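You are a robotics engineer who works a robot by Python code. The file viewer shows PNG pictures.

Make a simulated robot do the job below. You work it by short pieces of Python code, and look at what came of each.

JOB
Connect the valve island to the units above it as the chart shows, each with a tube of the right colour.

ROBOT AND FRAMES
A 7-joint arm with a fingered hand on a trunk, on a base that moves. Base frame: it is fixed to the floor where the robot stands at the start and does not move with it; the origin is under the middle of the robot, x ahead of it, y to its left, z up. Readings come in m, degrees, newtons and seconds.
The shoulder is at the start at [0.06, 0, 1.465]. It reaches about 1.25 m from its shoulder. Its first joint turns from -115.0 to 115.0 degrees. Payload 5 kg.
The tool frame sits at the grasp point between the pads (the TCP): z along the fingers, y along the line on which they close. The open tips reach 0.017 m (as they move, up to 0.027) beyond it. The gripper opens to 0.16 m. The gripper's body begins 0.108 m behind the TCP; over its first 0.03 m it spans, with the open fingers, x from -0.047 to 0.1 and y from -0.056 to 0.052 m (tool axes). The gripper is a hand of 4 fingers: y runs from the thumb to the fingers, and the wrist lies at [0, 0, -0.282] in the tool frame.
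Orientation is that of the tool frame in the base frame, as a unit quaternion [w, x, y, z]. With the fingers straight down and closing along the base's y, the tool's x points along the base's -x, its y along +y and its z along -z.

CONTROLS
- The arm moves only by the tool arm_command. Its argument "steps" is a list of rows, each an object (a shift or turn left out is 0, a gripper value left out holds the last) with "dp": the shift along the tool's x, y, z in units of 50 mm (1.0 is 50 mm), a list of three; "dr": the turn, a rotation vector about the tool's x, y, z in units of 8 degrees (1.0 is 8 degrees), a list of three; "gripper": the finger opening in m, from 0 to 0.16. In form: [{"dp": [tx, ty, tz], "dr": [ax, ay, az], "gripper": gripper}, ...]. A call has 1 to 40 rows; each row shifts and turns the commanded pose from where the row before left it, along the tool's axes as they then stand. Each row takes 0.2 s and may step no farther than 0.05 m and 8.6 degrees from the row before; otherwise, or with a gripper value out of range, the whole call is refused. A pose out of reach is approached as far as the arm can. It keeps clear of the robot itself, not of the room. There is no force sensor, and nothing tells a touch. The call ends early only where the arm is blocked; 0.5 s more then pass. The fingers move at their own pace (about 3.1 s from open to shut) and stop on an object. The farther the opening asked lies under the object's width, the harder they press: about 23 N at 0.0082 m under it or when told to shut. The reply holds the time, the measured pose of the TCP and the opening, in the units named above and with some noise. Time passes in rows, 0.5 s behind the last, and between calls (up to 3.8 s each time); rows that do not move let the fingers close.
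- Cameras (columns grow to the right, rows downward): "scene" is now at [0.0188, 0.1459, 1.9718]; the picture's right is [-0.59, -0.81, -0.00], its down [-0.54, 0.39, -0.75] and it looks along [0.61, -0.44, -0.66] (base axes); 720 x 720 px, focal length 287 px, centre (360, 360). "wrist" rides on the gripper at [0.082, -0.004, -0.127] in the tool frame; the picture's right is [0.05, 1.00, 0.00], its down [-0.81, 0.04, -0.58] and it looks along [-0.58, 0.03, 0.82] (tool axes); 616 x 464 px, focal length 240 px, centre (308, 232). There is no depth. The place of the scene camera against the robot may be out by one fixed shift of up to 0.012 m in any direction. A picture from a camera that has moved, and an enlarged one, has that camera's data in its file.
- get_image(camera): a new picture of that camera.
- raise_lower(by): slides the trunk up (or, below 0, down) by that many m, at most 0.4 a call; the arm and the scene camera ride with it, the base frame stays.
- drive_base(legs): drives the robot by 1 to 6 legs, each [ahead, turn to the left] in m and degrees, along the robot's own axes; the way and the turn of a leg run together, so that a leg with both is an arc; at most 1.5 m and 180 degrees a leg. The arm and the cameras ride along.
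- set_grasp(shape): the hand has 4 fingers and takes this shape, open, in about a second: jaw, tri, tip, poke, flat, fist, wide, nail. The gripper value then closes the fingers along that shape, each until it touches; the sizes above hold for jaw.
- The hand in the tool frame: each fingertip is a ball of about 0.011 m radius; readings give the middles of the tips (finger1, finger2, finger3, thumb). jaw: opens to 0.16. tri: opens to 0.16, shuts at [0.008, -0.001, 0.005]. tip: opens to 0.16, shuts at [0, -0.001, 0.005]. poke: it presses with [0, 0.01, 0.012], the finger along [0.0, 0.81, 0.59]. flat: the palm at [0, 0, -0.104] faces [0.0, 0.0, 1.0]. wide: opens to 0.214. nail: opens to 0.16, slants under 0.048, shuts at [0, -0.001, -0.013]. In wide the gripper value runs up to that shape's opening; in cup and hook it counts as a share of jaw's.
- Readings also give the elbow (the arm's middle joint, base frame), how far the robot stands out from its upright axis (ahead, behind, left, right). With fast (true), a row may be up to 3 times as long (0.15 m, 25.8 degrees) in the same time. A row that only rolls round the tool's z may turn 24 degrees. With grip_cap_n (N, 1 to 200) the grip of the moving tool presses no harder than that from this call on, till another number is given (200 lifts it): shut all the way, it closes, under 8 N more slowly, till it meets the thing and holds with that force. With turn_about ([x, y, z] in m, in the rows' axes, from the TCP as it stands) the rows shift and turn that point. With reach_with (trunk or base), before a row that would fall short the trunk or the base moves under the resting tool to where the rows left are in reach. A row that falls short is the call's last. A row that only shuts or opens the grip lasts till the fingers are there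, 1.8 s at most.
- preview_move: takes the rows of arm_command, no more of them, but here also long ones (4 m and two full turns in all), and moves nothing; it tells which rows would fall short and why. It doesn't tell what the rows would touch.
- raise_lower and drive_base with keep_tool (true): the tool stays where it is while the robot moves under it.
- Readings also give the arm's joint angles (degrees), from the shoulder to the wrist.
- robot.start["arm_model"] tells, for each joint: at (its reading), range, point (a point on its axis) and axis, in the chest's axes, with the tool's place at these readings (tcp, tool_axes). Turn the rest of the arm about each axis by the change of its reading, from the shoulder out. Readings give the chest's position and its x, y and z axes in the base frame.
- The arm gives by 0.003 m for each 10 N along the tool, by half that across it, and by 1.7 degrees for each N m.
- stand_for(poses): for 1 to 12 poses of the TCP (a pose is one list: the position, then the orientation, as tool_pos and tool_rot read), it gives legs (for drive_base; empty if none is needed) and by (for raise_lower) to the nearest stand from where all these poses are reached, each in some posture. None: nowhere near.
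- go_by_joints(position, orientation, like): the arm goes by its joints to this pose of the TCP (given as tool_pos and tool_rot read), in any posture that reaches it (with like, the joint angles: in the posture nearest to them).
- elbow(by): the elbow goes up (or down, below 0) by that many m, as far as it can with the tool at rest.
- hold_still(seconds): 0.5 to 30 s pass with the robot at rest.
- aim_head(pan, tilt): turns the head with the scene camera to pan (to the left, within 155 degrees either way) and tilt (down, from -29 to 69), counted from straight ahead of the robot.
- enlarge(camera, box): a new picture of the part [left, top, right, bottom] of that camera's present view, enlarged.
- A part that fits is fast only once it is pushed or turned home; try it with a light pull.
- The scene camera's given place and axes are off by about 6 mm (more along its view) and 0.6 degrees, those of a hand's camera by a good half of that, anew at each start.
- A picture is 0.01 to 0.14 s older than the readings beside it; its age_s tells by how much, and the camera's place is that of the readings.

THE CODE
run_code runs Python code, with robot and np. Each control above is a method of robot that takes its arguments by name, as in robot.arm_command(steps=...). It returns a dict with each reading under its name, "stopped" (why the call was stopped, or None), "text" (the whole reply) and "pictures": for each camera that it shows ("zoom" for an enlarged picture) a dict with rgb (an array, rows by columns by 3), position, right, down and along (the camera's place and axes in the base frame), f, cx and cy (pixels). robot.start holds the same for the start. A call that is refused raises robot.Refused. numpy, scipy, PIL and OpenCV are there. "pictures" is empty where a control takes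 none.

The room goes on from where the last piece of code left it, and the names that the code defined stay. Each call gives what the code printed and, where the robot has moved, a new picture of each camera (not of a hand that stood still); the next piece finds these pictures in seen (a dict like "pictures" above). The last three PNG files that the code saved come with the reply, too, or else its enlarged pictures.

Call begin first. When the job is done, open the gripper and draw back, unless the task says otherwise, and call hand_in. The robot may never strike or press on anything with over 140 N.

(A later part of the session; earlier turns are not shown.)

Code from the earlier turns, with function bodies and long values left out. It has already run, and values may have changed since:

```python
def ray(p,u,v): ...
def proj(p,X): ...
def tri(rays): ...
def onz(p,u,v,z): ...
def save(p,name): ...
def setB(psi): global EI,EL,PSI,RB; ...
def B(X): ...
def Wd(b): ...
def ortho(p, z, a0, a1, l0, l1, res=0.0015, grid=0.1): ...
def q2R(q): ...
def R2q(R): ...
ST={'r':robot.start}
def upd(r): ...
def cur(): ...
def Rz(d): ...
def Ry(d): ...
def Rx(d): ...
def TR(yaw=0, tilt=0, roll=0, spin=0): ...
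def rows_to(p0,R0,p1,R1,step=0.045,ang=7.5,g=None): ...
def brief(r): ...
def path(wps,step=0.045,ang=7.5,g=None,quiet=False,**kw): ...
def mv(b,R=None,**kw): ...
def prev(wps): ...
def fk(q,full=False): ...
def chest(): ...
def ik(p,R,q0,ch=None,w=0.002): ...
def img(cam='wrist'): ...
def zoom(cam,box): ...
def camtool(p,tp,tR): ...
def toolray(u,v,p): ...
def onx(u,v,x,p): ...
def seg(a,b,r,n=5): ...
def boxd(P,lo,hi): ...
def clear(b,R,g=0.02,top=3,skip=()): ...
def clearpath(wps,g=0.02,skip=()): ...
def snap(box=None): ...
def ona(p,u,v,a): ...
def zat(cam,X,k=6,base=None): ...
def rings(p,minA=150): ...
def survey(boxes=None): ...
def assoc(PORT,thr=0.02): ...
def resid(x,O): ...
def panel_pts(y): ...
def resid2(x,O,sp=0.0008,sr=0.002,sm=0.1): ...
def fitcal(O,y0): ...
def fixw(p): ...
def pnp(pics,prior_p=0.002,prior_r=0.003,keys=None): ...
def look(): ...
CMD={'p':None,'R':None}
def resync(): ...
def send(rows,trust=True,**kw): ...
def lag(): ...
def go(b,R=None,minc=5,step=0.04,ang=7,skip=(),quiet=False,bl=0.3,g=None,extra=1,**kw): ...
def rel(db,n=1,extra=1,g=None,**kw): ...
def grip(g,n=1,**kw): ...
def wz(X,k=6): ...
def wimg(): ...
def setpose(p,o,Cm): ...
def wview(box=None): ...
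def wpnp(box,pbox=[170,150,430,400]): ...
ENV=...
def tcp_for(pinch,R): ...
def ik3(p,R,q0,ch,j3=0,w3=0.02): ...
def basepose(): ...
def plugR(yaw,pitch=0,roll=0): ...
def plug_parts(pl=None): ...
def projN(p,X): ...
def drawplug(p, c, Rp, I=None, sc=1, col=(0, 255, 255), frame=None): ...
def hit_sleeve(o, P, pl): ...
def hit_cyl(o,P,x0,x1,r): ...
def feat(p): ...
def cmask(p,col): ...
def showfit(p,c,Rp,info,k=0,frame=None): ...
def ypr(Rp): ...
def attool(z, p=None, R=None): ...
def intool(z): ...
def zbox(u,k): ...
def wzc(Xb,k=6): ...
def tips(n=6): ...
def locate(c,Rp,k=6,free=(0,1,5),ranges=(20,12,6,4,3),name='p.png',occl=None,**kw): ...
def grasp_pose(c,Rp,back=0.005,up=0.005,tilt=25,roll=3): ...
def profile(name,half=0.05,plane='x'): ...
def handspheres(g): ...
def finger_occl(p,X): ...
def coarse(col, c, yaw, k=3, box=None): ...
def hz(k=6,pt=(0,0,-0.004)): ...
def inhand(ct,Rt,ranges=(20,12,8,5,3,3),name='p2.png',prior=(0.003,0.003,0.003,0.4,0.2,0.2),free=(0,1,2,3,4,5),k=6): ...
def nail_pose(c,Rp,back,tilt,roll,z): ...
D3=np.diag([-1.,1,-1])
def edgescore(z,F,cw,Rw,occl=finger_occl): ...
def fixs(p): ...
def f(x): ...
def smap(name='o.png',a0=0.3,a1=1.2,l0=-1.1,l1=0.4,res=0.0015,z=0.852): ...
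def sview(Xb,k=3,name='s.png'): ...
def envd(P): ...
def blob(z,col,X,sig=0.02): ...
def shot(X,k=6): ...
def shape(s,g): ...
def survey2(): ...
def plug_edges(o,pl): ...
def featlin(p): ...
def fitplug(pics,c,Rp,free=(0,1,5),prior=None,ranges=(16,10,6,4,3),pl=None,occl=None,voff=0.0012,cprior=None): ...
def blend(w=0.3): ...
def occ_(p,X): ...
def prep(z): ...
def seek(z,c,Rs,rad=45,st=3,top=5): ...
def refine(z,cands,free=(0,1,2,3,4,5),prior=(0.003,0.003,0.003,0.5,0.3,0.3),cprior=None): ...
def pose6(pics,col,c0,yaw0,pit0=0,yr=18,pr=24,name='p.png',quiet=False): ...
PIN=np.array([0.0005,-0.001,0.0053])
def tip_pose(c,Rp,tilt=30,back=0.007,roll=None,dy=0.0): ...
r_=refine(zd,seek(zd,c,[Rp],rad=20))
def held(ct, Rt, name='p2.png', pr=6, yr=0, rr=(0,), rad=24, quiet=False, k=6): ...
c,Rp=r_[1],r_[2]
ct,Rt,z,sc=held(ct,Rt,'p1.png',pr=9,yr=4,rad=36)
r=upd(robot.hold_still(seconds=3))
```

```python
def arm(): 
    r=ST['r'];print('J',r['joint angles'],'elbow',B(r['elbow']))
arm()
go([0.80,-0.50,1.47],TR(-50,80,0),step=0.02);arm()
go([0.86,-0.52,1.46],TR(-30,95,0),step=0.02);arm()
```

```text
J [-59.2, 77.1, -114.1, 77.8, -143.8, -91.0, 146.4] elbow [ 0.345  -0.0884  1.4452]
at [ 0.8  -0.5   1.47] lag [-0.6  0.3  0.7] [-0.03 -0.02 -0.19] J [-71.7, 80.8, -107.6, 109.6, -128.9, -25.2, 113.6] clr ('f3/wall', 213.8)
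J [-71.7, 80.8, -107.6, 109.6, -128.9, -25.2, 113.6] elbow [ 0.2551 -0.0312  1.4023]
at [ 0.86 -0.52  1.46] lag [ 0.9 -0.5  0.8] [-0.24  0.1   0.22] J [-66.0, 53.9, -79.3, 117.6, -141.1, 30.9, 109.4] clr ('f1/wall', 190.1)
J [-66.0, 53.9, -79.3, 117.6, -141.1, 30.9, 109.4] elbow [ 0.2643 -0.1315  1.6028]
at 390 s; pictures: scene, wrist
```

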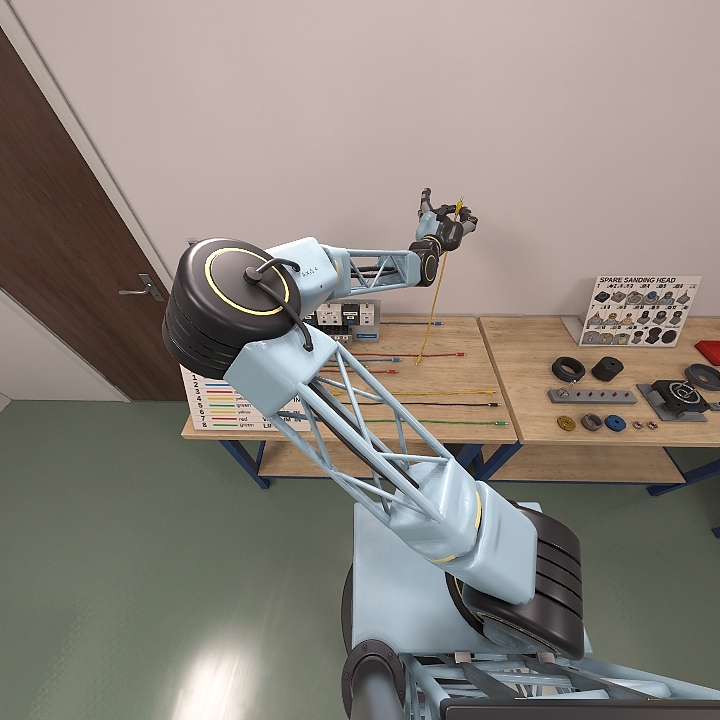

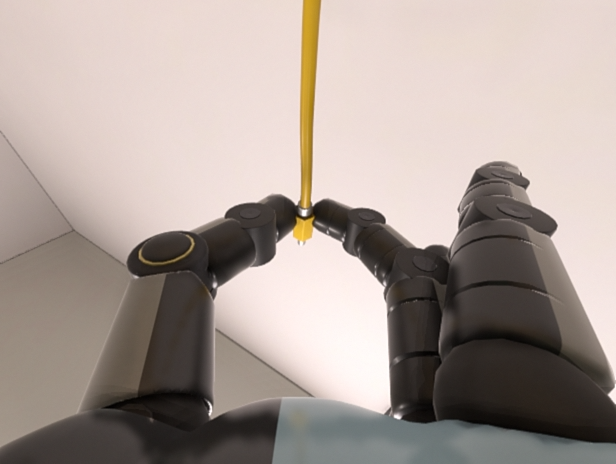

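```python
def jplan(b,R,q0,j3=0,show=True):
    ch=chest();q,e=ik3(Wd(b),R,np.array(q0,float),ch,j3);qa=np.array(ST['r']['joint angles'])
    if show:
        print('target',np.round(q),e)
        for t in np.linspace(0,1,9):
            p,Rr=fk(qa+(q-qa)*t);P=B(ch[0]+ch[1]@p);Rw=ch[1]@Rr;print(np.round(P,2),'z',np.round(B(Rw[:,2]),2),clear(P,Rw,0.02,1))
    return q
def gj(b,R,q):
    r=upd(robot.go_by_joints(position=[float(x) for x in Wd(b)],orientation=R2q(R),like=[float(x) for x in q]))
    CMD['p']=Wd(b);CMD['R']=R.copy();print(r['stopped'],lag());arm()
    if r['stopped'] or np.linalg.norm(lag()[0])>5: resync()
bj=[0.80,-0.55,1.47];Rj=TR(-70,35,0)
q=jplan(bj,Rj,[0,20,0,90,-30,60,0])
```

```text
target [ -7.  22.   0.  81. -36.  72.  -3.] 5.211685585691417e-06
[ 0.86 -0.52  1.46] z [ 0.86 -0.49  0.09] [('f1/wall', 190.9)]
[ 0.88 -0.54  1.44] z [ 0.82 -0.56  0.1 ] [('f1/wall', 157.6)]
[ 0.89 -0.57  1.44] z [ 0.75 -0.66  0.09] [('f1/wall', 134.3)]
[ 0.89 -0.6   1.43] z [ 0.65 -0.76  0.04] [('f1/wall', 122.3)]
[ 0.88 -0.62  1.42] z [ 0.52 -0.85 -0.08] [('f1/wall', 121.9)]
[ 0.86 -0.63  1.42] z [ 0.4  -0.88 -0.25] [('f1/wall', 131.6)]
[ 0.84 -0.63  1.42] z [ 0.29 -0.85 -0.45] [('f3/wall', 145.8)]
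[ 0.82 -0.6   1.44] z [ 0.22 -0.73 -0.65] [('f3/wall', 161.8)]
[ 0.8  -0.55  1.47] z [ 0.2  -0.54 -0.82] [('f3/wall', 182.4)]
at 390 s; pictures: none, as the robot has not moved
```

```python
rel([0,0,0.04],n=3)
bj=[0.82,-0.55,1.50];q=jplan(bj,Rj,[0,20,0,90,-30,60,0],show=False);gj(bj,Rj,q)
go([0.90,-0.55,1.48],TR(-80,35,0),step=0.015);r=upd(robot.hold_still(seconds=3));arm()
z=sview([0.9,-0.5,1.1],2)
```

```text
None (array([-0. , -0.4,  0. ]), array([ 0.05, -0.14,  0.08]))
J [-7.1, 23.6, -1.1, 74.7, -34.7, 75.7, -5.9] elbow [ 0.3012 -0.4571  1.7555]
at [ 0.9  -0.55  1.48] lag [0.1 0.1 0.3] [-0.07  0.19 -0.14] J [-7.4, 39.3, -3.2, 51.5, -32.9, 87.2, -3.0] clr ('f3/wall', 79.8)
J [-7.4, 39.2, -3.2, 51.7, -33.0, 87.1, -3.0] elbow [ 0.4147 -0.4378  1.6745]
at 405 s; pictures: scene, wrist, s.png
```

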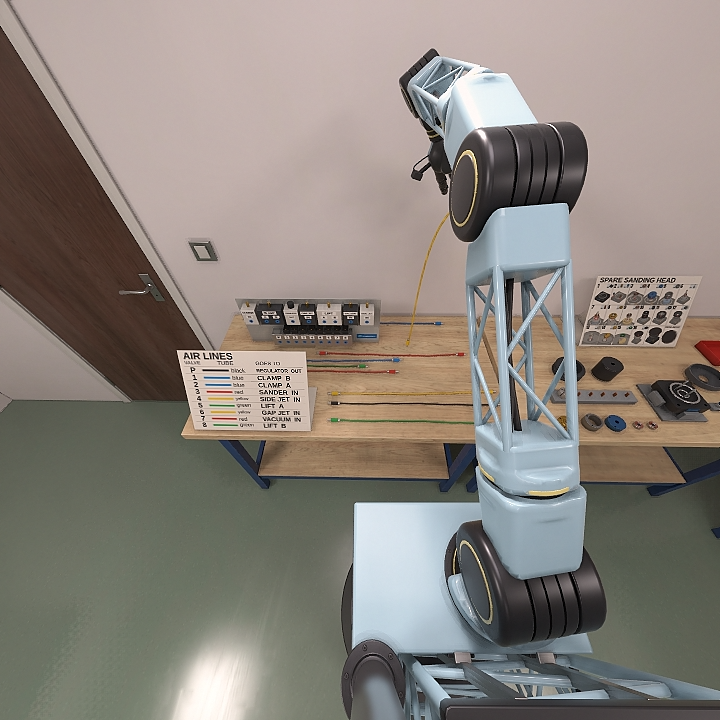

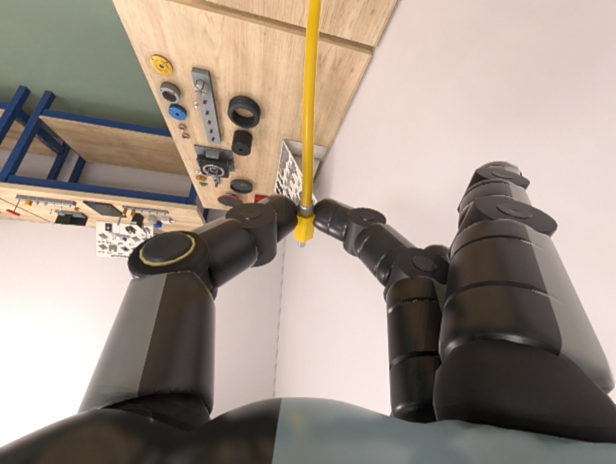

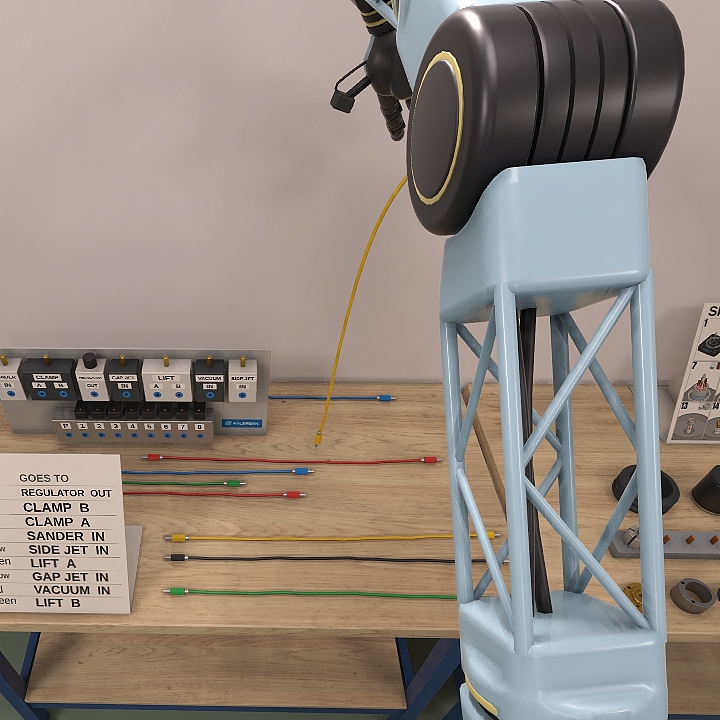

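```python
ENV.update({'ring':([0.70,-1.4,0.84],[0.84,-1.04,0.93]),'bar':([0.61,-1.4,0.84],[0.70,-0.98,0.95]),'discs':([0.5,-1.4,0.84],[0.59,-0.965,0.90]),'sign':([0.9,-1.7,0.84],[1.12,-1.2,1.2])})
def gos(wps,step=0.02,ang=6,minc=5,skip=(),g=None,quiet=False,bl=0.3):
    # several waypoints in one smooth call
    w=clearpath([(np.asarray(b,float),R) for b,R in wps],ST['r']['opening'] if g is None else g,skip)
    if w[1]<minc: raise Exception('clearance %s'%(w,))
    rows=[];p,R0=CMD['p'],CMD['R']
    for b,R in wps: rows+=rows_to(p,R0,Wd(b),R,step,ang,g);p,R0=Wd(b),R
    rows+=[{}]
    for i in range(0,len(rows),40):
        r=send(rows[i:i+40])
        if r['stopped']: brief(r);raise Exception('stopped')
    L=lag()
    if not quiet or np.linalg.norm(L[0])>4: print('at',B(CMD['p']),'lag',L[0],L[1],'J',r['joint angles'],'elbow z %.2f'%r['elbow'][2],'clr',w)
    if bl: blend(bl)
    return r
R=TR(-85,33,3)
gos([([0.905,-0.57,1.42],R),([0.905,-0.69,1.30],R),([0.905,-0.84,1.14],R),([0.905,-0.96,0.99],R),([0.905,-1.035,0.885],R),([0.905,-1.04,0.876],TR(-88,30,8))])
grip(0.03,2);rel([0,0,0.08],n=3)
go([0.8,-0.85,1.1],TR(-90,5,0))
smap(l0=-1.2,l1=0.1,a0=0.4,a1=1.2,res=0.0012)
```

```text
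Traceback (most recent call last):
  File "code64", line 18, in <module>
    gos([([0.905,-0.57,1.42],R),([0.905,-0.69,1.30],R),([0.905,-0.84,1.14],R),([0.905,-0.96,0.99],R),([0.905,-1.035,0.885],R),([0.905,-1.04,0.876],TR(-88,30,8))])
    ~~~^^^^^^^^^^^^^^^^^^^^^^^^^^^^^^^^^^^^^^^^^^^^^^^^^^^^^^^^^^^^^^^^^^^^^^^^^^^^^^^^^^^^^^^^^^^^^^^^^^^^^^^^^^^^^^^^^^^^^^^^^^^^^^^^^^^^^^^^^^^^^^^^^^^^^^^^^^^
  File "code64", line 6, in gos
    if w[1]<minc: raise Exception('clearance %s'%(w,))
                  ^^^^^^^^^^^^^^^^^^^^^^^^^^^^^^^^^^^^
Exception: clearance ('th/ring', 3.4)
at 405 s; pictures: none, as the robot has not moved
```

```python
R=TR(-82,33,3)
gos([([0.905,-0.57,1.42],R),([0.91,-0.69,1.30],R),([0.915,-0.84,1.14],R),([0.925,-0.95,0.99],R),([0.935,-1.02,0.885],R),([0.935,-1.025,0.876],TR(-82,30,8))])
grip(0.03,2);rel([0,0,0.08],n=3)
go([0.8,-0.85,1.1],TR(-90,5,0))
smap(l0=-1.2,l1=0.1,a0=0.4,a1=1.2,res=0.0012)
```

```text
at [ 0.935 -1.025  0.876] lag [ 1.9  1.7 -1.6] [ 0.09 -0.12  0.21] J [26.5, 82.3, -2.4, 41.7, -31.3, 36.7, -9.2] elbow z 1.34 clr ('th/bench', 10.2)
at [ 0.8  -0.85  1.1 ] lag [0.3 2.1 0. ] [-0.32 -0.01 -0.08] J [32.6, 49.3, 11.9, 76.5, -17.2, 53.9, -13.8] clr ('th/ring', 54.1)
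at 424 s; pictures: scene, wrist, o.png
```

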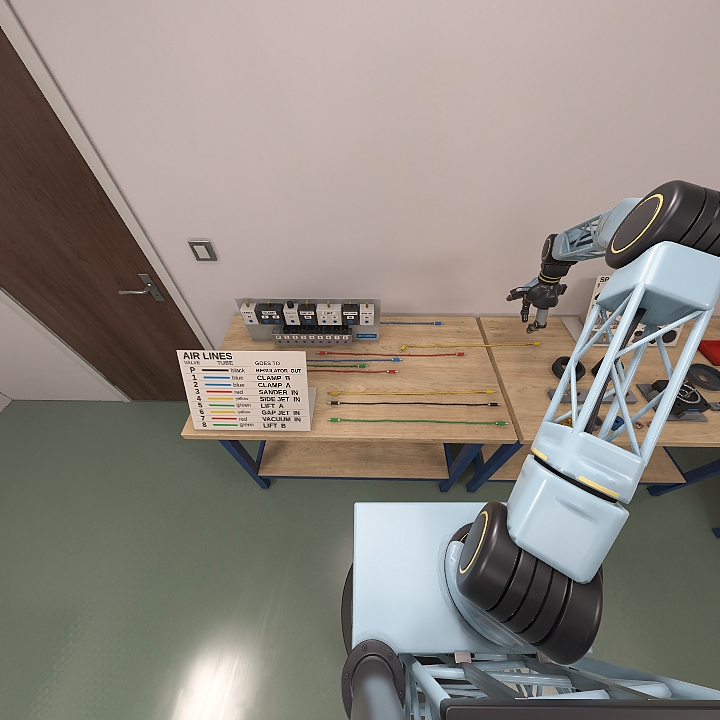

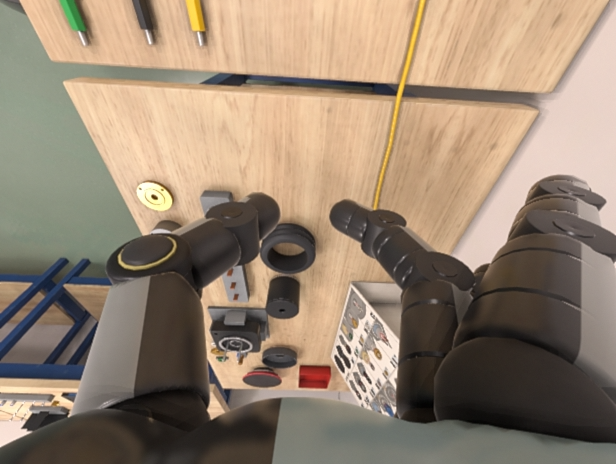

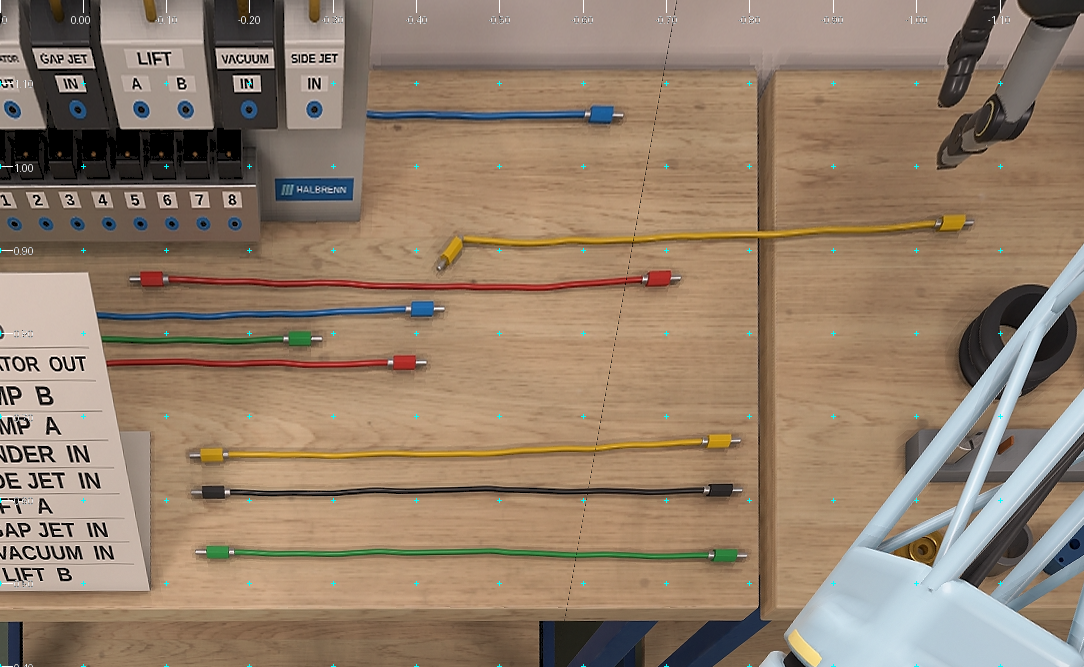

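```python
ZP=0.855
def onbench(col,c,yaw,yr=12,name=None,first=True,quiet=False):
    c=np.array([c[0],c[1],ZP])
    if first:
        z=shot(c,3);u=blob(z,col,c,0.02);c=B(onz(z,*u,ZP+0.002));c[2]=ZP
    z=shot(c,6)
    cands=seek(z,c,[plugR(y) for y in np.arange(yaw-yr,yaw+yr+0.1,3)],rad=60 if first else 36,top=3)
    cands=[(s,B(onz(z,*proj(z,Wd(ci)),ZP)),Ri) for s,ci,Ri in cands]
    s,c,Rp,info=refine(z,cands,free=(0,1,5),prior=(0.004,0.004,0.004,0.3,0.3,0.3))
    if name: showfit(z,c,Rp,info).save(name)
    if not quiet: print('plug',c,ypr(Rp)[0],'score %.2f'%s)
    return c,Rp,s
def near(y,ref): return (y-ref+180)%360-180+ref
def nail_pick(col,c,yaw,tyaw=None,roll=3.5,back=0.0,g=0.025,yr=12,zpress=0.8468,minsc=0.55,tilt=0,dy=-0.0012):
    # tyaw: tool yaw (plug yaw, or that plus/minus 180)
    tyaw=yaw if tyaw is None else tyaw
    if ST['r']['shape']!='nail': shape('nail',g)
    elif abs(ST['r']['opening']-g)>0.003: grip(g,2,grip_cap_n=200)
    R=TR(tyaw,tilt,roll);go([c[0],c[1],0.91],R,quiet=True,step=0.035)
    c,Rp,s=onbench(col,c,yaw,yr,name='p0.png')
    if s<minsc: raise Exception('poor fit')
    def pose(c,Rp,z):
        y=ypr(Rp)[0];ty=min((near(y,tyaw),near(y+180,tyaw)),key=lambda t:abs(t-tyaw));R=TR(ty,tilt,roll)
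        b=c-back*plugR(y)[:,0]-RB.T@R@np.array([0.0005,dy,-0.005]);b[2]=z;return b,R
    go(*pose(c,Rp,0.868),bl=0,minc=1,step=0.02,quiet=True)
    c,Rp,s=onbench(col,c,ypr(Rp)[0],3,first=False,name='p0.png')
    if s<minsc-0.1: raise Exception('poor fit')
    go(*pose(c,Rp,zpress),bl=0,minc=-9,step=0.008,skip=('bench',),quiet=True) if clear(*pose(c,Rp,zpress),g,1,skip=('bench',))[0][1]>0 else print('blocked pose',clear(*pose(c,Rp,zpress),g,2,skip=('bench',)))
    print('down lag',lag()[0])
    ct=CMD['R'].T@(Wd(c)-CMD['p'])+[0,-0.002,0.003];Rt=CMD['R'].T@RB@Rp
    r=grip(0.0,1,grip_cap_n=5)
    if r['opening']>0.0095: r=grip(0.0,1)
    o1=r['opening'];save(hz(5),'p1.png')
    rel([0,0,0.008],n=2,extra=0);rel([0,0,0.024],n=3,extra=1)
    r=grip(0.0,1,grip_cap_n=16);print('opening',o1,r['opening'])
    ct[2]=-0.001
    return held(ct,Rt,'p2.png',pr=6,yr=4,rad=36)
shape('nail',0.025)
go([0.77,-0.45,1.0],TR(-90,0,3))
ct,Rt,z,sc=nail_pick('red',[0.765,-0.385],-90)
```

```text
at [ 0.77 -0.45  1.  ] lag [-0.7  0.8 -0.2] [-0.15 -0.05  0.01] J [6.3, 46.3, 11.6, 99.1, -16.0, 33.1, 15.9] clr ('f1/panel', 87.1)
plug [ 0.7647 -0.3817  0.855 ] -90.1 score 0.83
plug [ 0.7637 -0.3825  0.855 ] -90.4 score 0.82
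down lag [0.1 0.9 3.5]
opening 0.0084 0.0028
held rel [ 0.1  4.1 -7.9] pinch in plug [-1.3  1.3 -7.5] world [ 0.7638 -0.3833  0.8811] [-90.5   4.1  -4.4] score 0.63
at 439 s; pictures: scene, wrist, p0.png, p1.png, p2.png
```

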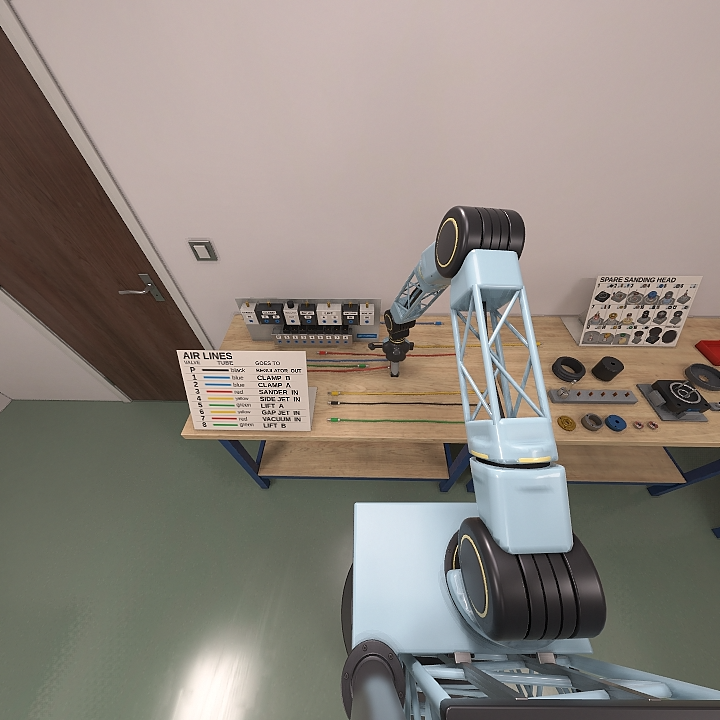

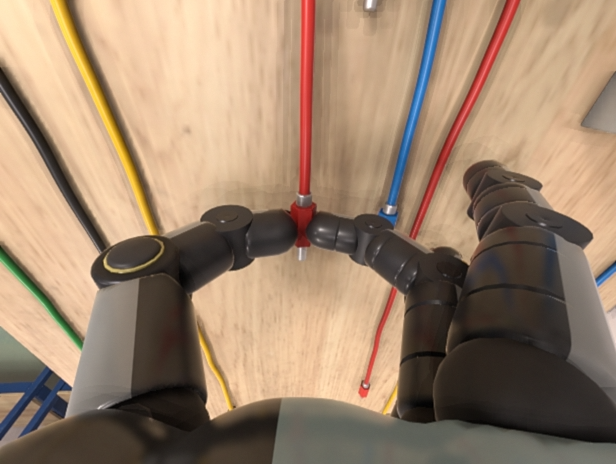

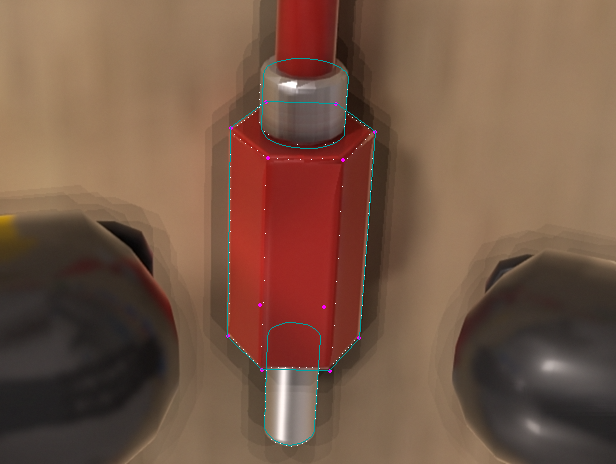

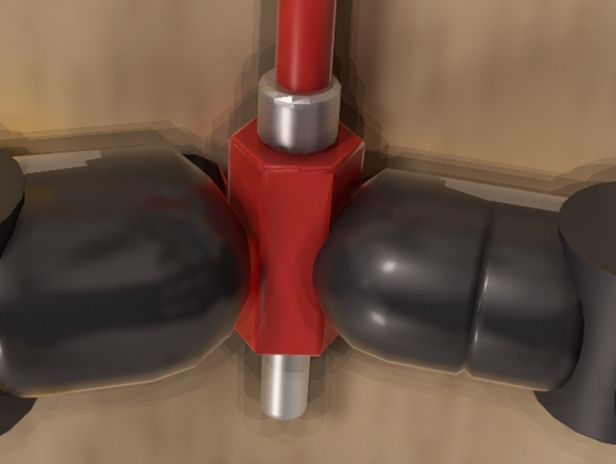

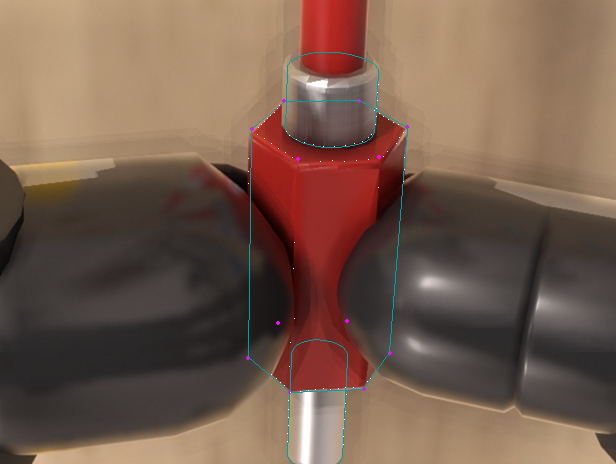

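```python
gos([([0.76,-0.55,0.93],TR(-90,0,2)),([0.755,-0.78,1.02],TR(-90,0,0)),([0.75,-0.78,1.15],TR(-90,5,0))],step=0.025)
z=sview([0.75,-0.5,1.0],2.3)
```

```text
at [ 0.75 -0.78  1.15] lag [-1.3 -1.4  1. ] [ 0.14  0.22 -0.09] J [33.5, 39.2, 16.1, 89.5, -18.8, 52.4, -8.4] elbow z 1.68 clr ('th/bench', 37.5)
at 445 s; pictures: scene, wrist, s.png
```

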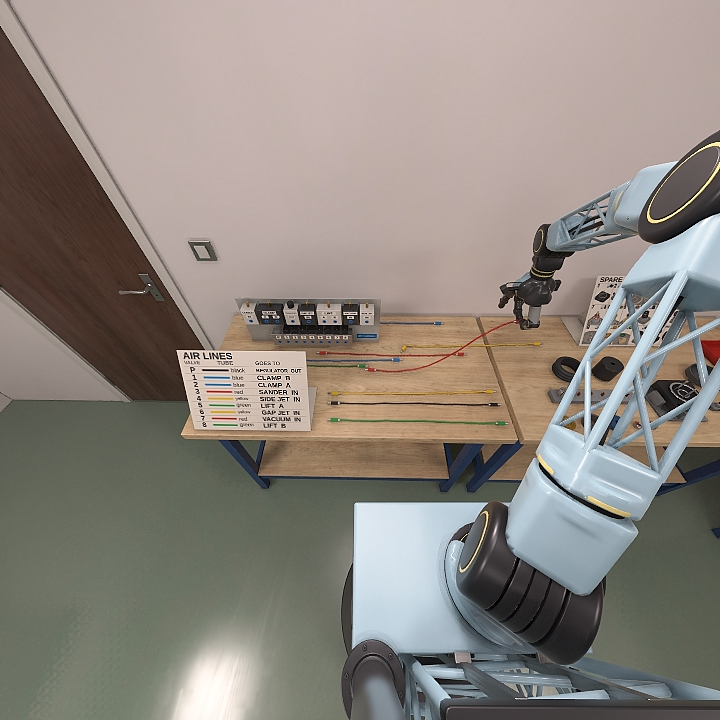

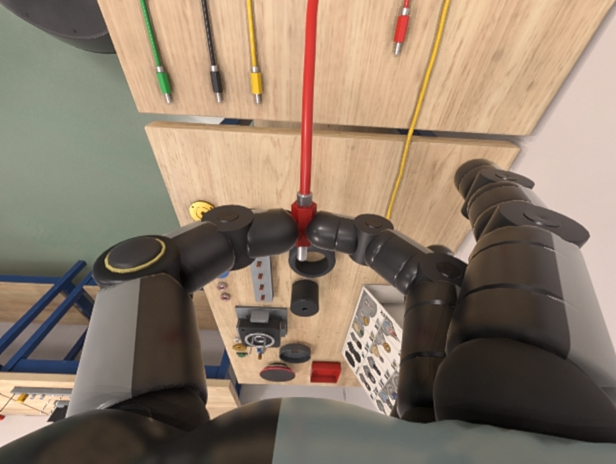

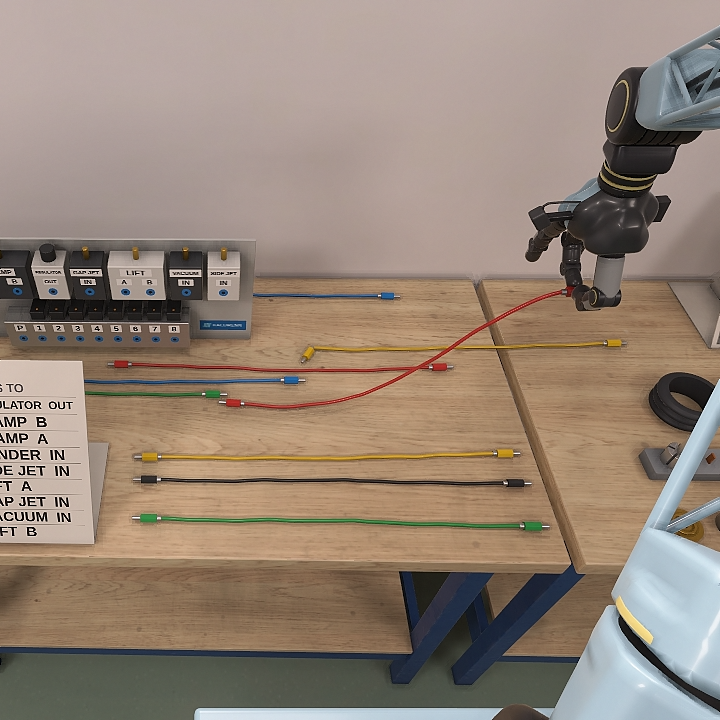

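```python
gos([([0.77,-0.68,1.36],TR(-90,15,0)),([0.80,-0.56,1.49],TR(-90,20,0))],step=0.025,quiet=True)
r=upd(robot.hold_still(seconds=2))
go([0.935,-0.53,1.49],TR(-80,20,0),step=0.012);r=upd(robot.hold_still(seconds=3))
z=sview([0.9,-0.5,1.1],2.2)
R=TR(-75,25,5)
wps=[([0.945,-0.56,1.42],R),([0.955,-0.68,1.30],R),([0.96,-0.83,1.14],R),([0.965,-0.95,0.99],TR(-70,33,10)),([0.97,-1.03,0.885],TR(-65,35,14))]
print(clearpath([(np.array(b),R) for b,R in wps],0.01));print(prev([(Wd(b),R) for b,R in wps]))
```

```text
at [ 0.935 -0.53   1.49 ] lag [0.7 0.7 1.1] [ 0.38 -0.08 -0.11] J [0.5, 52.4, 14.4, 21.8, -32.2, 103.9, -9.2] clr ('f3/wall', 43.7)
('f3/wall', 21.9)
every row is in reach
fingertips at the last pose, as now bent (base frame): [[0.739, -1.222, 0.888], [0.654, -1.251, 0.896], [0.738, -1.272, 0.921], [0.628, -1.254, 0.892]]
at 458 s; pictures: scene, wrist, s.png
```

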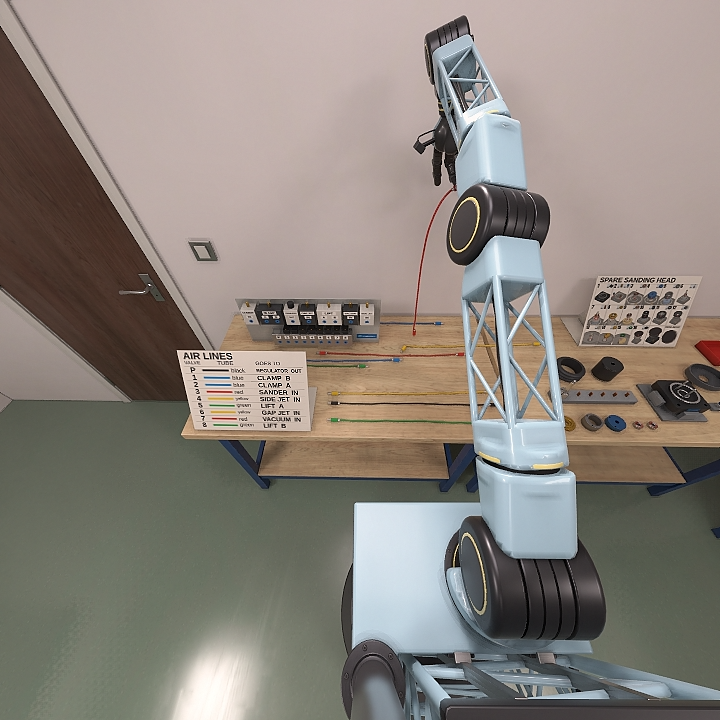

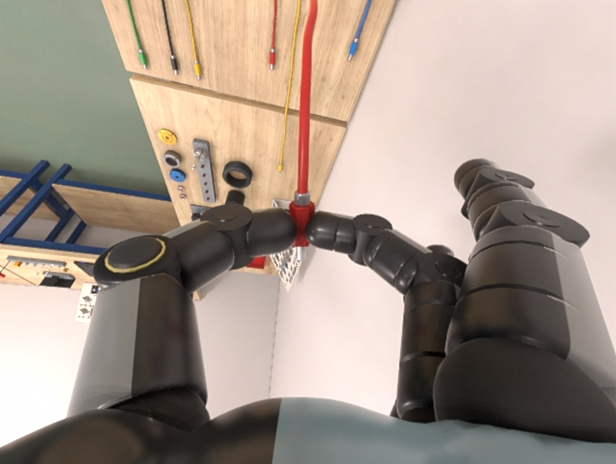

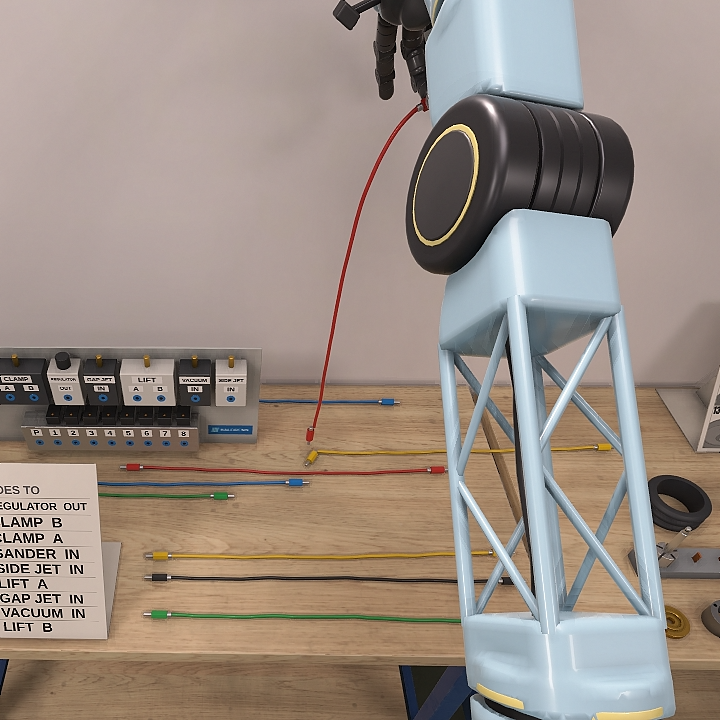

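```python
go([0.952,-0.525,1.475],TR(-92,20,12),step=0.006);r=upd(robot.hold_still(seconds=2))
R=TR(-88,22,12)
gos([([0.957,-0.54,1.42],R),([0.96,-0.68,1.30],R),([0.962,-0.83,1.14],TR(-80,27,12)),([0.965,-0.95,0.99],TR(-70,33,12)),([0.97,-1.04,0.88],TR(-65,35,14))])
grip(0.025,2,grip_cap_n=200);rel([-0.01,0,0.08],n=3)
go([0.8,-0.85,1.1],TR(-90,5,0))
smap(l0=-1.2,l1=0.1,a0=0.4,a1=1.2,res=0.0012)
```

```text
at [ 0.952 -0.525  1.475] lag [ 0.1 -2.9  1.1] [ 0.08  0.19 -0.23] J [2.2, 45.4, 14.9, 38.3, -32.4, 89.2, 11.3] clr ('f1/wall', 30.8)
at [ 0.97 -1.04  0.88] lag [ 0.8  2.3 -0.8] [ 0.15 -0.1   0.32] J [33.6, 81.3, 9.7, 46.3, -48.6, 22.0, -14.1] elbow z 1.35 clr ('f3/wall', 24.2)
at [ 0.8  -0.85  1.1 ] lag [ 0.2 -1.6 -1.1] [-0.02 -0.37  0.03] J [39.3, 51.2, 22.9, 76.6, -27.2, 55.3, -8.0] clr ('f3/wall', 45.2)
at 481 s; pictures: scene, wrist, o.png
```

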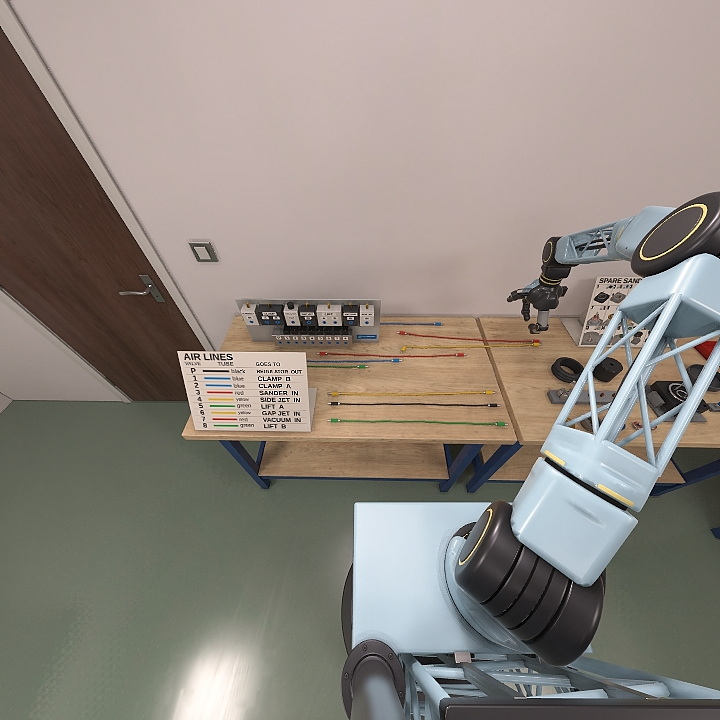

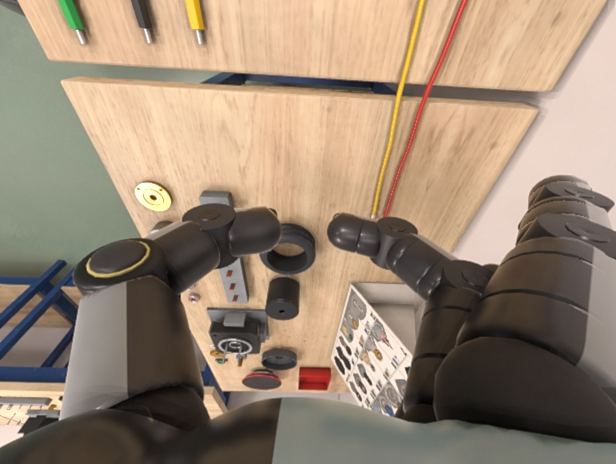

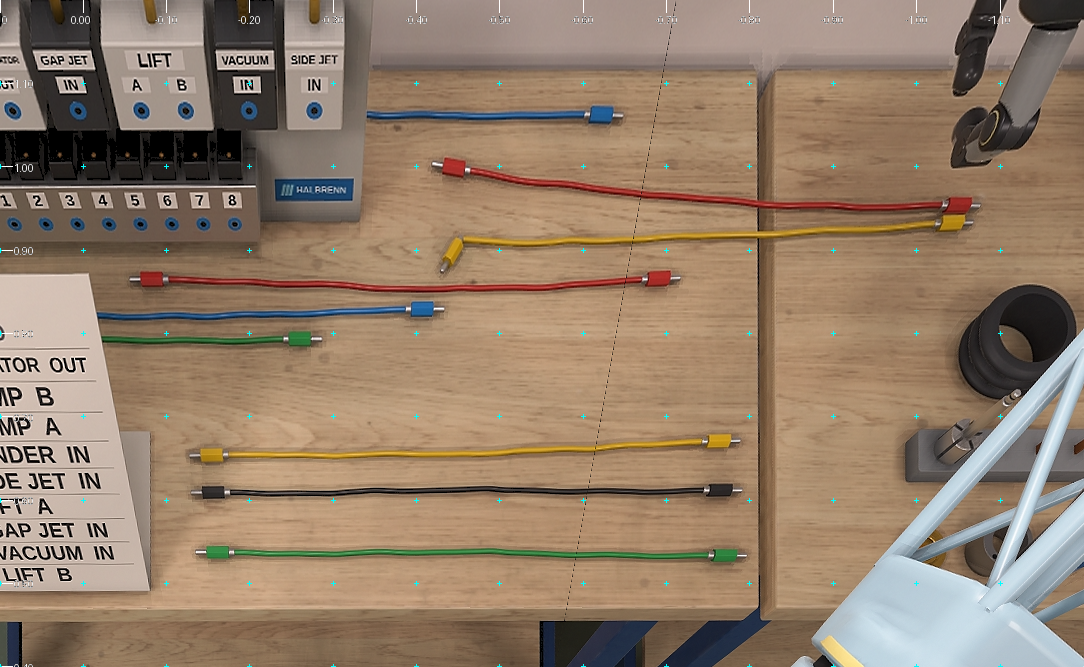

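```python
gos([([0.72,-0.5,1.1],TR(-30,0,0)),([0.68,-0.28,1.05],TR(45,0,2)),([0.66,-0.2,1.0],TR(90,0,3))],step=0.04)
ct,Rt,z,sc=nail_pick('yellow',[0.655,-0.155],90);arm()
gos([([0.66,-0.25,1.0],TR(80,0,0)),([0.7,-0.45,1.25],TR(30,0,0))],step=0.025)
z=sview([0.7,-0.5,1.05],2.2)
```

```text
at [ 0.66 -0.2   1.  ] lag [-0.5 -0.7 -1.2] [-0.1   0.09  0.27] J [14.5, 62.6, 56.9, 102.1, -61.6, 56.4, -109.8] elbow z 1.53 clr ('palm/chart', 69.1)
at [ 0.655 -0.155  0.91 ] lag [ 2.1  4.  -2.4] [-0.1   0.17  0.18] J [7.5, 71.1, 52.6, 96.4, -66.7, 53.6, -105.8] clr ('palm/chart', 23.0)
plug [ 0.6545 -0.1539  0.855 ] 91.5 score 0.80
plug [ 0.6565 -0.1515  0.855 ] 91.5 score 0.82
at [ 0.655  -0.1511  0.8468] lag [-0.1  1.   5. ] [ 0.04  0.51 -0.18] J [5.8, 75.0, 49.8, 94.1, -68.8, 51.2, -106.8] clr ('wrist/chart', 3.8)
down lag [-0.1  1.   5. ]
opening 0.0097 0.0064
held rel [-0.2  1.4 -2.8] pinch in plug [ 0.2 -1.6 -7.7] world [ 0.6542 -0.152   0.8811] [91.2  1.4  0.7] score 0.66
J [6.7, 72.5, 51.1, 96.0, -68.1, 52.1, -106.2] elbow [ 0.5511 -0.5034  1.4387]
at [ 0.7  -0.45  1.25] lag [-1.4 -2.  -1.3] [ 0.3  -0.12 -0.15] J [43.5, 37.1, 64.0, 102.7, -36.8, 64.1, -85.7] elbow z 1.70 clr ('wrist/chart', 18.3)
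at 502 s; pictures: scene, wrist, p1.png, p2.png, s.png
```

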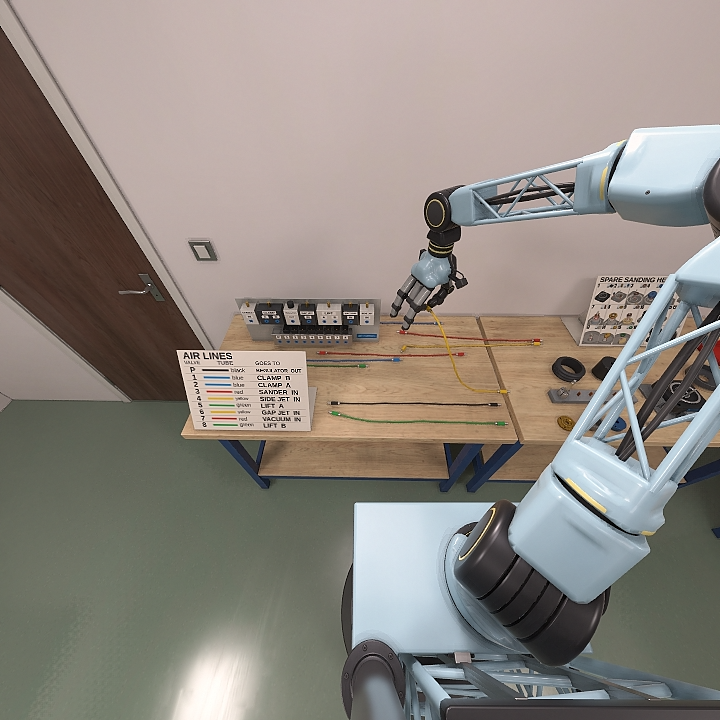

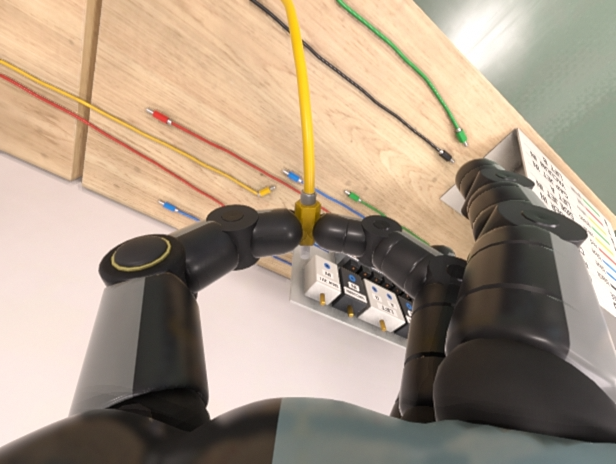

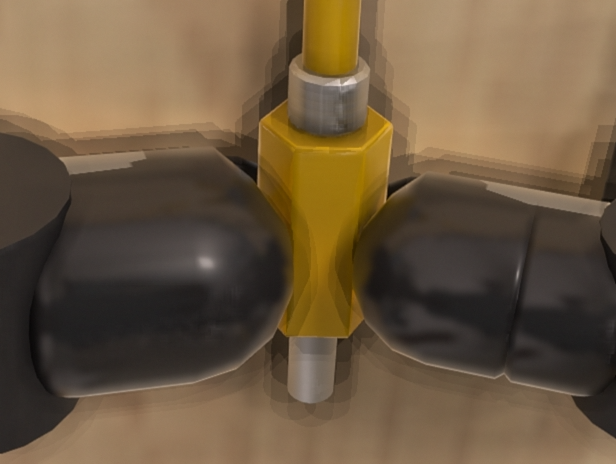

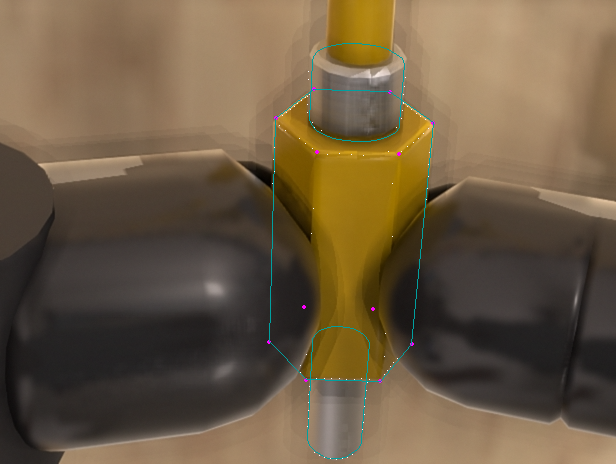

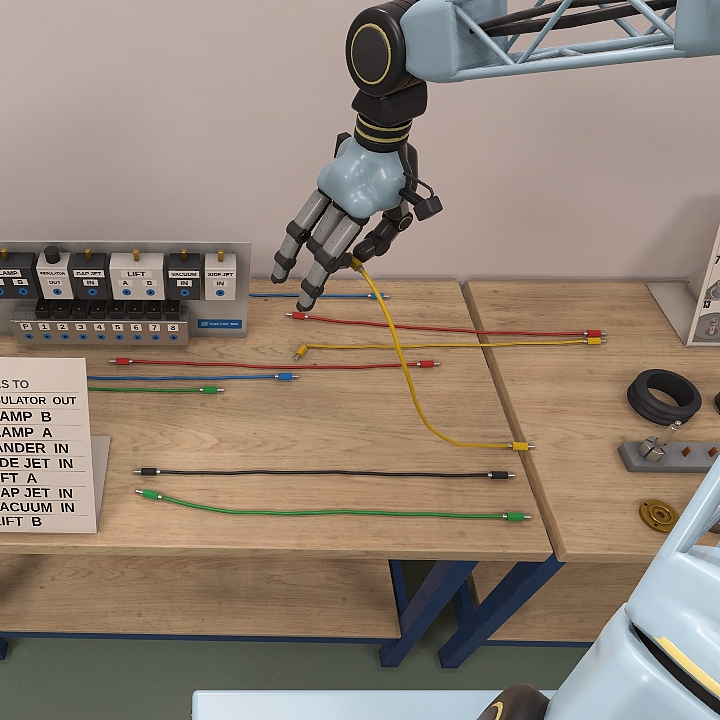

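```python
gos([([0.72,-0.62,1.40],TR(-20,5,0)),([0.735,-0.62,1.50],TR(-90,15,0))],step=0.02)
r=upd(robot.hold_still(seconds=2))
go([0.735,-0.47,1.48],TR(-90,20,0),step=0.012);r=upd(robot.hold_still(seconds=4))
z=sview([0.73,-0.45,1.1],2.2)
```

```text
at [ 0.735 -0.62   1.5  ] lag [-1.2 -0.5  1.3] [-0.23 -0.17 -0.01] J [33.6, 22.8, 40.1, 75.9, -29.6, 87.9, 6.9] elbow z 1.76 clr ('f3/wall', 245.1)
at [ 0.735 -0.47   1.48 ] lag [-1.4 -1.1 -0.5] [ 0.22 -0.23 -0.01] J [19.4, 24.1, 40.8, 78.0, -34.1, 90.9, 22.7] clr ('f1/wall', 246.0)
at 517 s; pictures: scene, wrist, s.png
```

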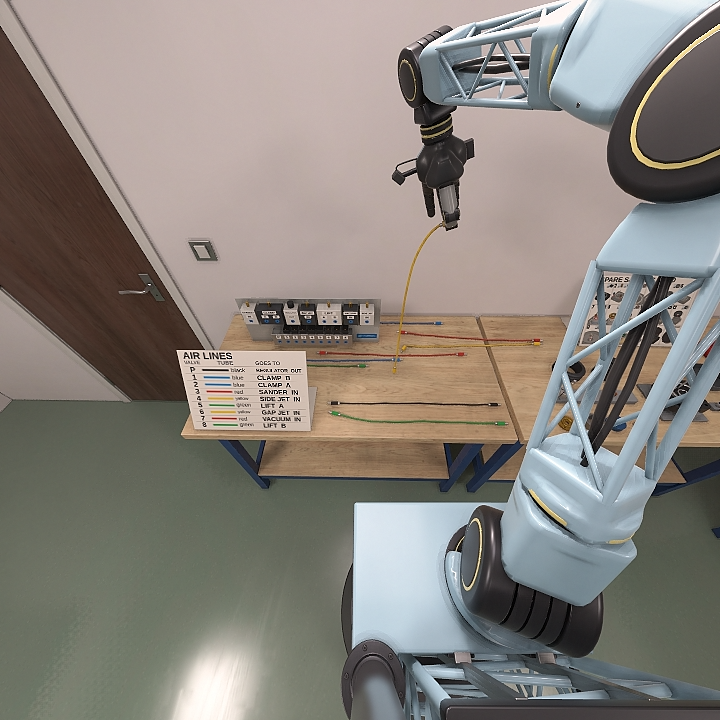

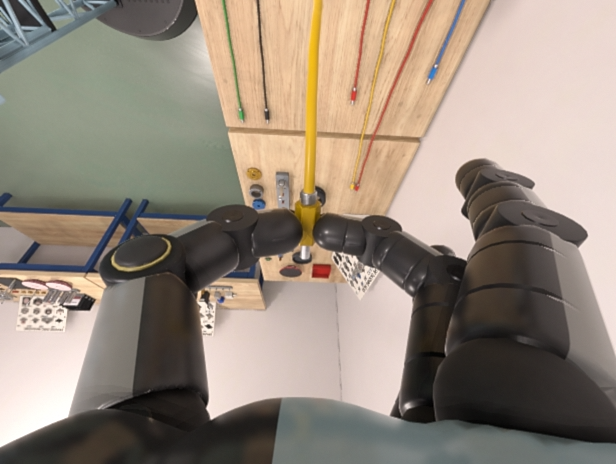

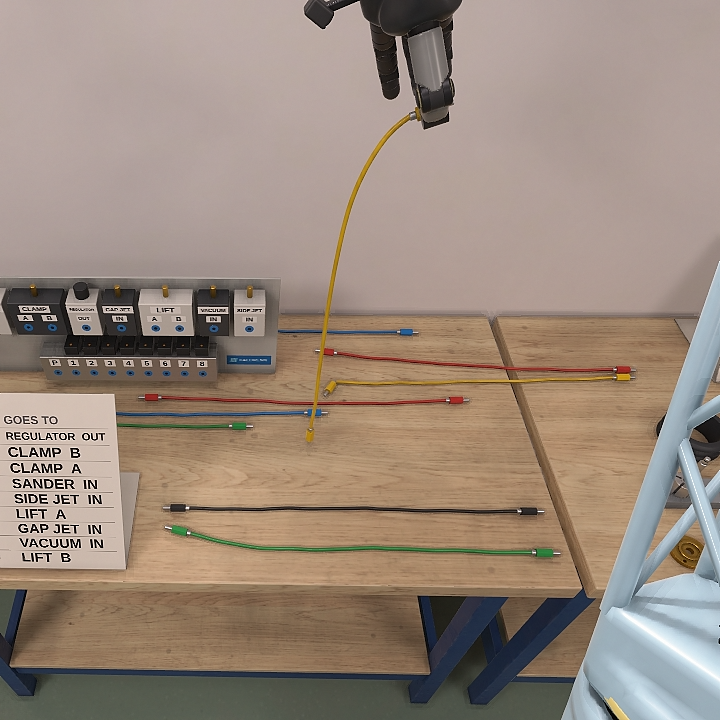

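```python
def lay(T,E,yaw=-88,tilt=20,zend=0.866,roll=8):
    T=np.array(T,float);E=np.array(E,float);wps=[]
    for f,h,tl in ((0.17,0.565,20),(0.40,0.445,20),(0.65,0.285,20),(0.85,0.135,tilt),(1.0,zend-0.855,tilt)):
        xy=T+(E-T)*f;wps.append(([xy[0],xy[1],0.855+h],TR(yaw,tl,roll*min(1,f*1.3))))
    gos(wps,minc=2)
    grip(0.025,2,grip_cap_n=200);rel([0,0,0.07],n=3)
lay([0.735,-0.385],[0.79,-0.985],-82,20,roll=12)
gos([([0.8,-0.8,1.05],TR(-90,0,3)),([0.83,-0.47,1.0],TR(-90,0,3))],step=0.04)
ct,Rt,z,sc=nail_pick('blue',[0.83,-0.407],-90,g=0.023)
gos([([0.825,-0.58,0.93],TR(-90,0,2)),([0.815,-0.80,1.02],TR(-90,0,0)),([0.78,-0.78,1.18],TR(-90,5,0))],step=0.025)
z=sview([0.75,-0.5,1.0],2.3)
```

```text
Traceback (most recent call last):
  File "code72", line 8, in <module>
    lay([0.735,-0.385],[0.79,-0.985],-82,20,roll=12)
    ~~~^^^^^^^^^^^^^^^^^^^^^^^^^^^^^^^^^^^^^^^^^^^^^
  File "code72", line 6, in lay
    gos(wps,minc=2)
    ~~~^^^^^^^^^^^^
  File "code64", line 6, in gos
    if w[1]<minc: raise Exception('clearance %s'%(w,))
                  ^^^^^^^^^^^^^^^^^^^^^^^^^^^^^^^^^^^^
Exception: clearance ('th/bar', -7.6)
at 517 s; pictures: none, as the robot has not moved
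```

```python
lay([0.735,-0.385],[0.815,-0.97],-86,20,roll=6,zend=0.87)
gos([([0.8,-0.8,1.05],TR(-90,0,3)),([0.83,-0.47,1.0],TR(-90,0,3))],step=0.04)
ct,Rt,z,sc=nail_pick('blue',[0.83,-0.407],-90,g=0.023)
gos([([0.825,-0.58,0.93],TR(-90,0,2)),([0.815,-0.80,1.02],TR(-90,0,0)),([0.78,-0.78,1.18],TR(-90,5,0))],step=0.025)
z=sview([0.75,-0.5,1.0],2.3)
```

```text
at [ 0.815 -0.97   0.87 ] lag [-0.1 -0.5  0.1] [-0.28 -0.07 -0.13] J [41.8, 70.7, 21.7, 71.2, -61.7, 36.8, 11.1] elbow z 1.44 clr ('th/bench', 20.0)
at [ 0.83 -0.47  1.  ] lag [-0.4  0.6  2.1] [ 0.02 -0.03 -0.14] J [22.9, 56.2, 36.1, 88.7, -42.9, 46.1, 31.2] elbow z 1.56 clr ('th/bar', 47.6)
plug [ 0.8287 -0.4034  0.855 ] -90.0 score 0.80
plug [ 0.8285 -0.4021  0.855 ] -89.9 score 0.85
down lag [0.2 0.  3.4]
opening 0.0115 0.0081
held rel [-0.1 -3.2 10.8] pinch in plug [-1.6  2.3 -8.7] world [ 0.825  -0.4042  0.8812] [-89.8  -3.2  14.3] score 0.38
at [ 0.78 -0.78  1.18] lag [-0.9 -0.9  2.3] [ 0.25 -0.01  0.08] J [47.9, 46.2, 42.6, 83.3, -38.5, 63.6, 4.0] elbow z 1.63 clr ('th/bench', 36.9)
at 548 s; pictures: scene, wrist, p1.png, p2.png, s.png
```

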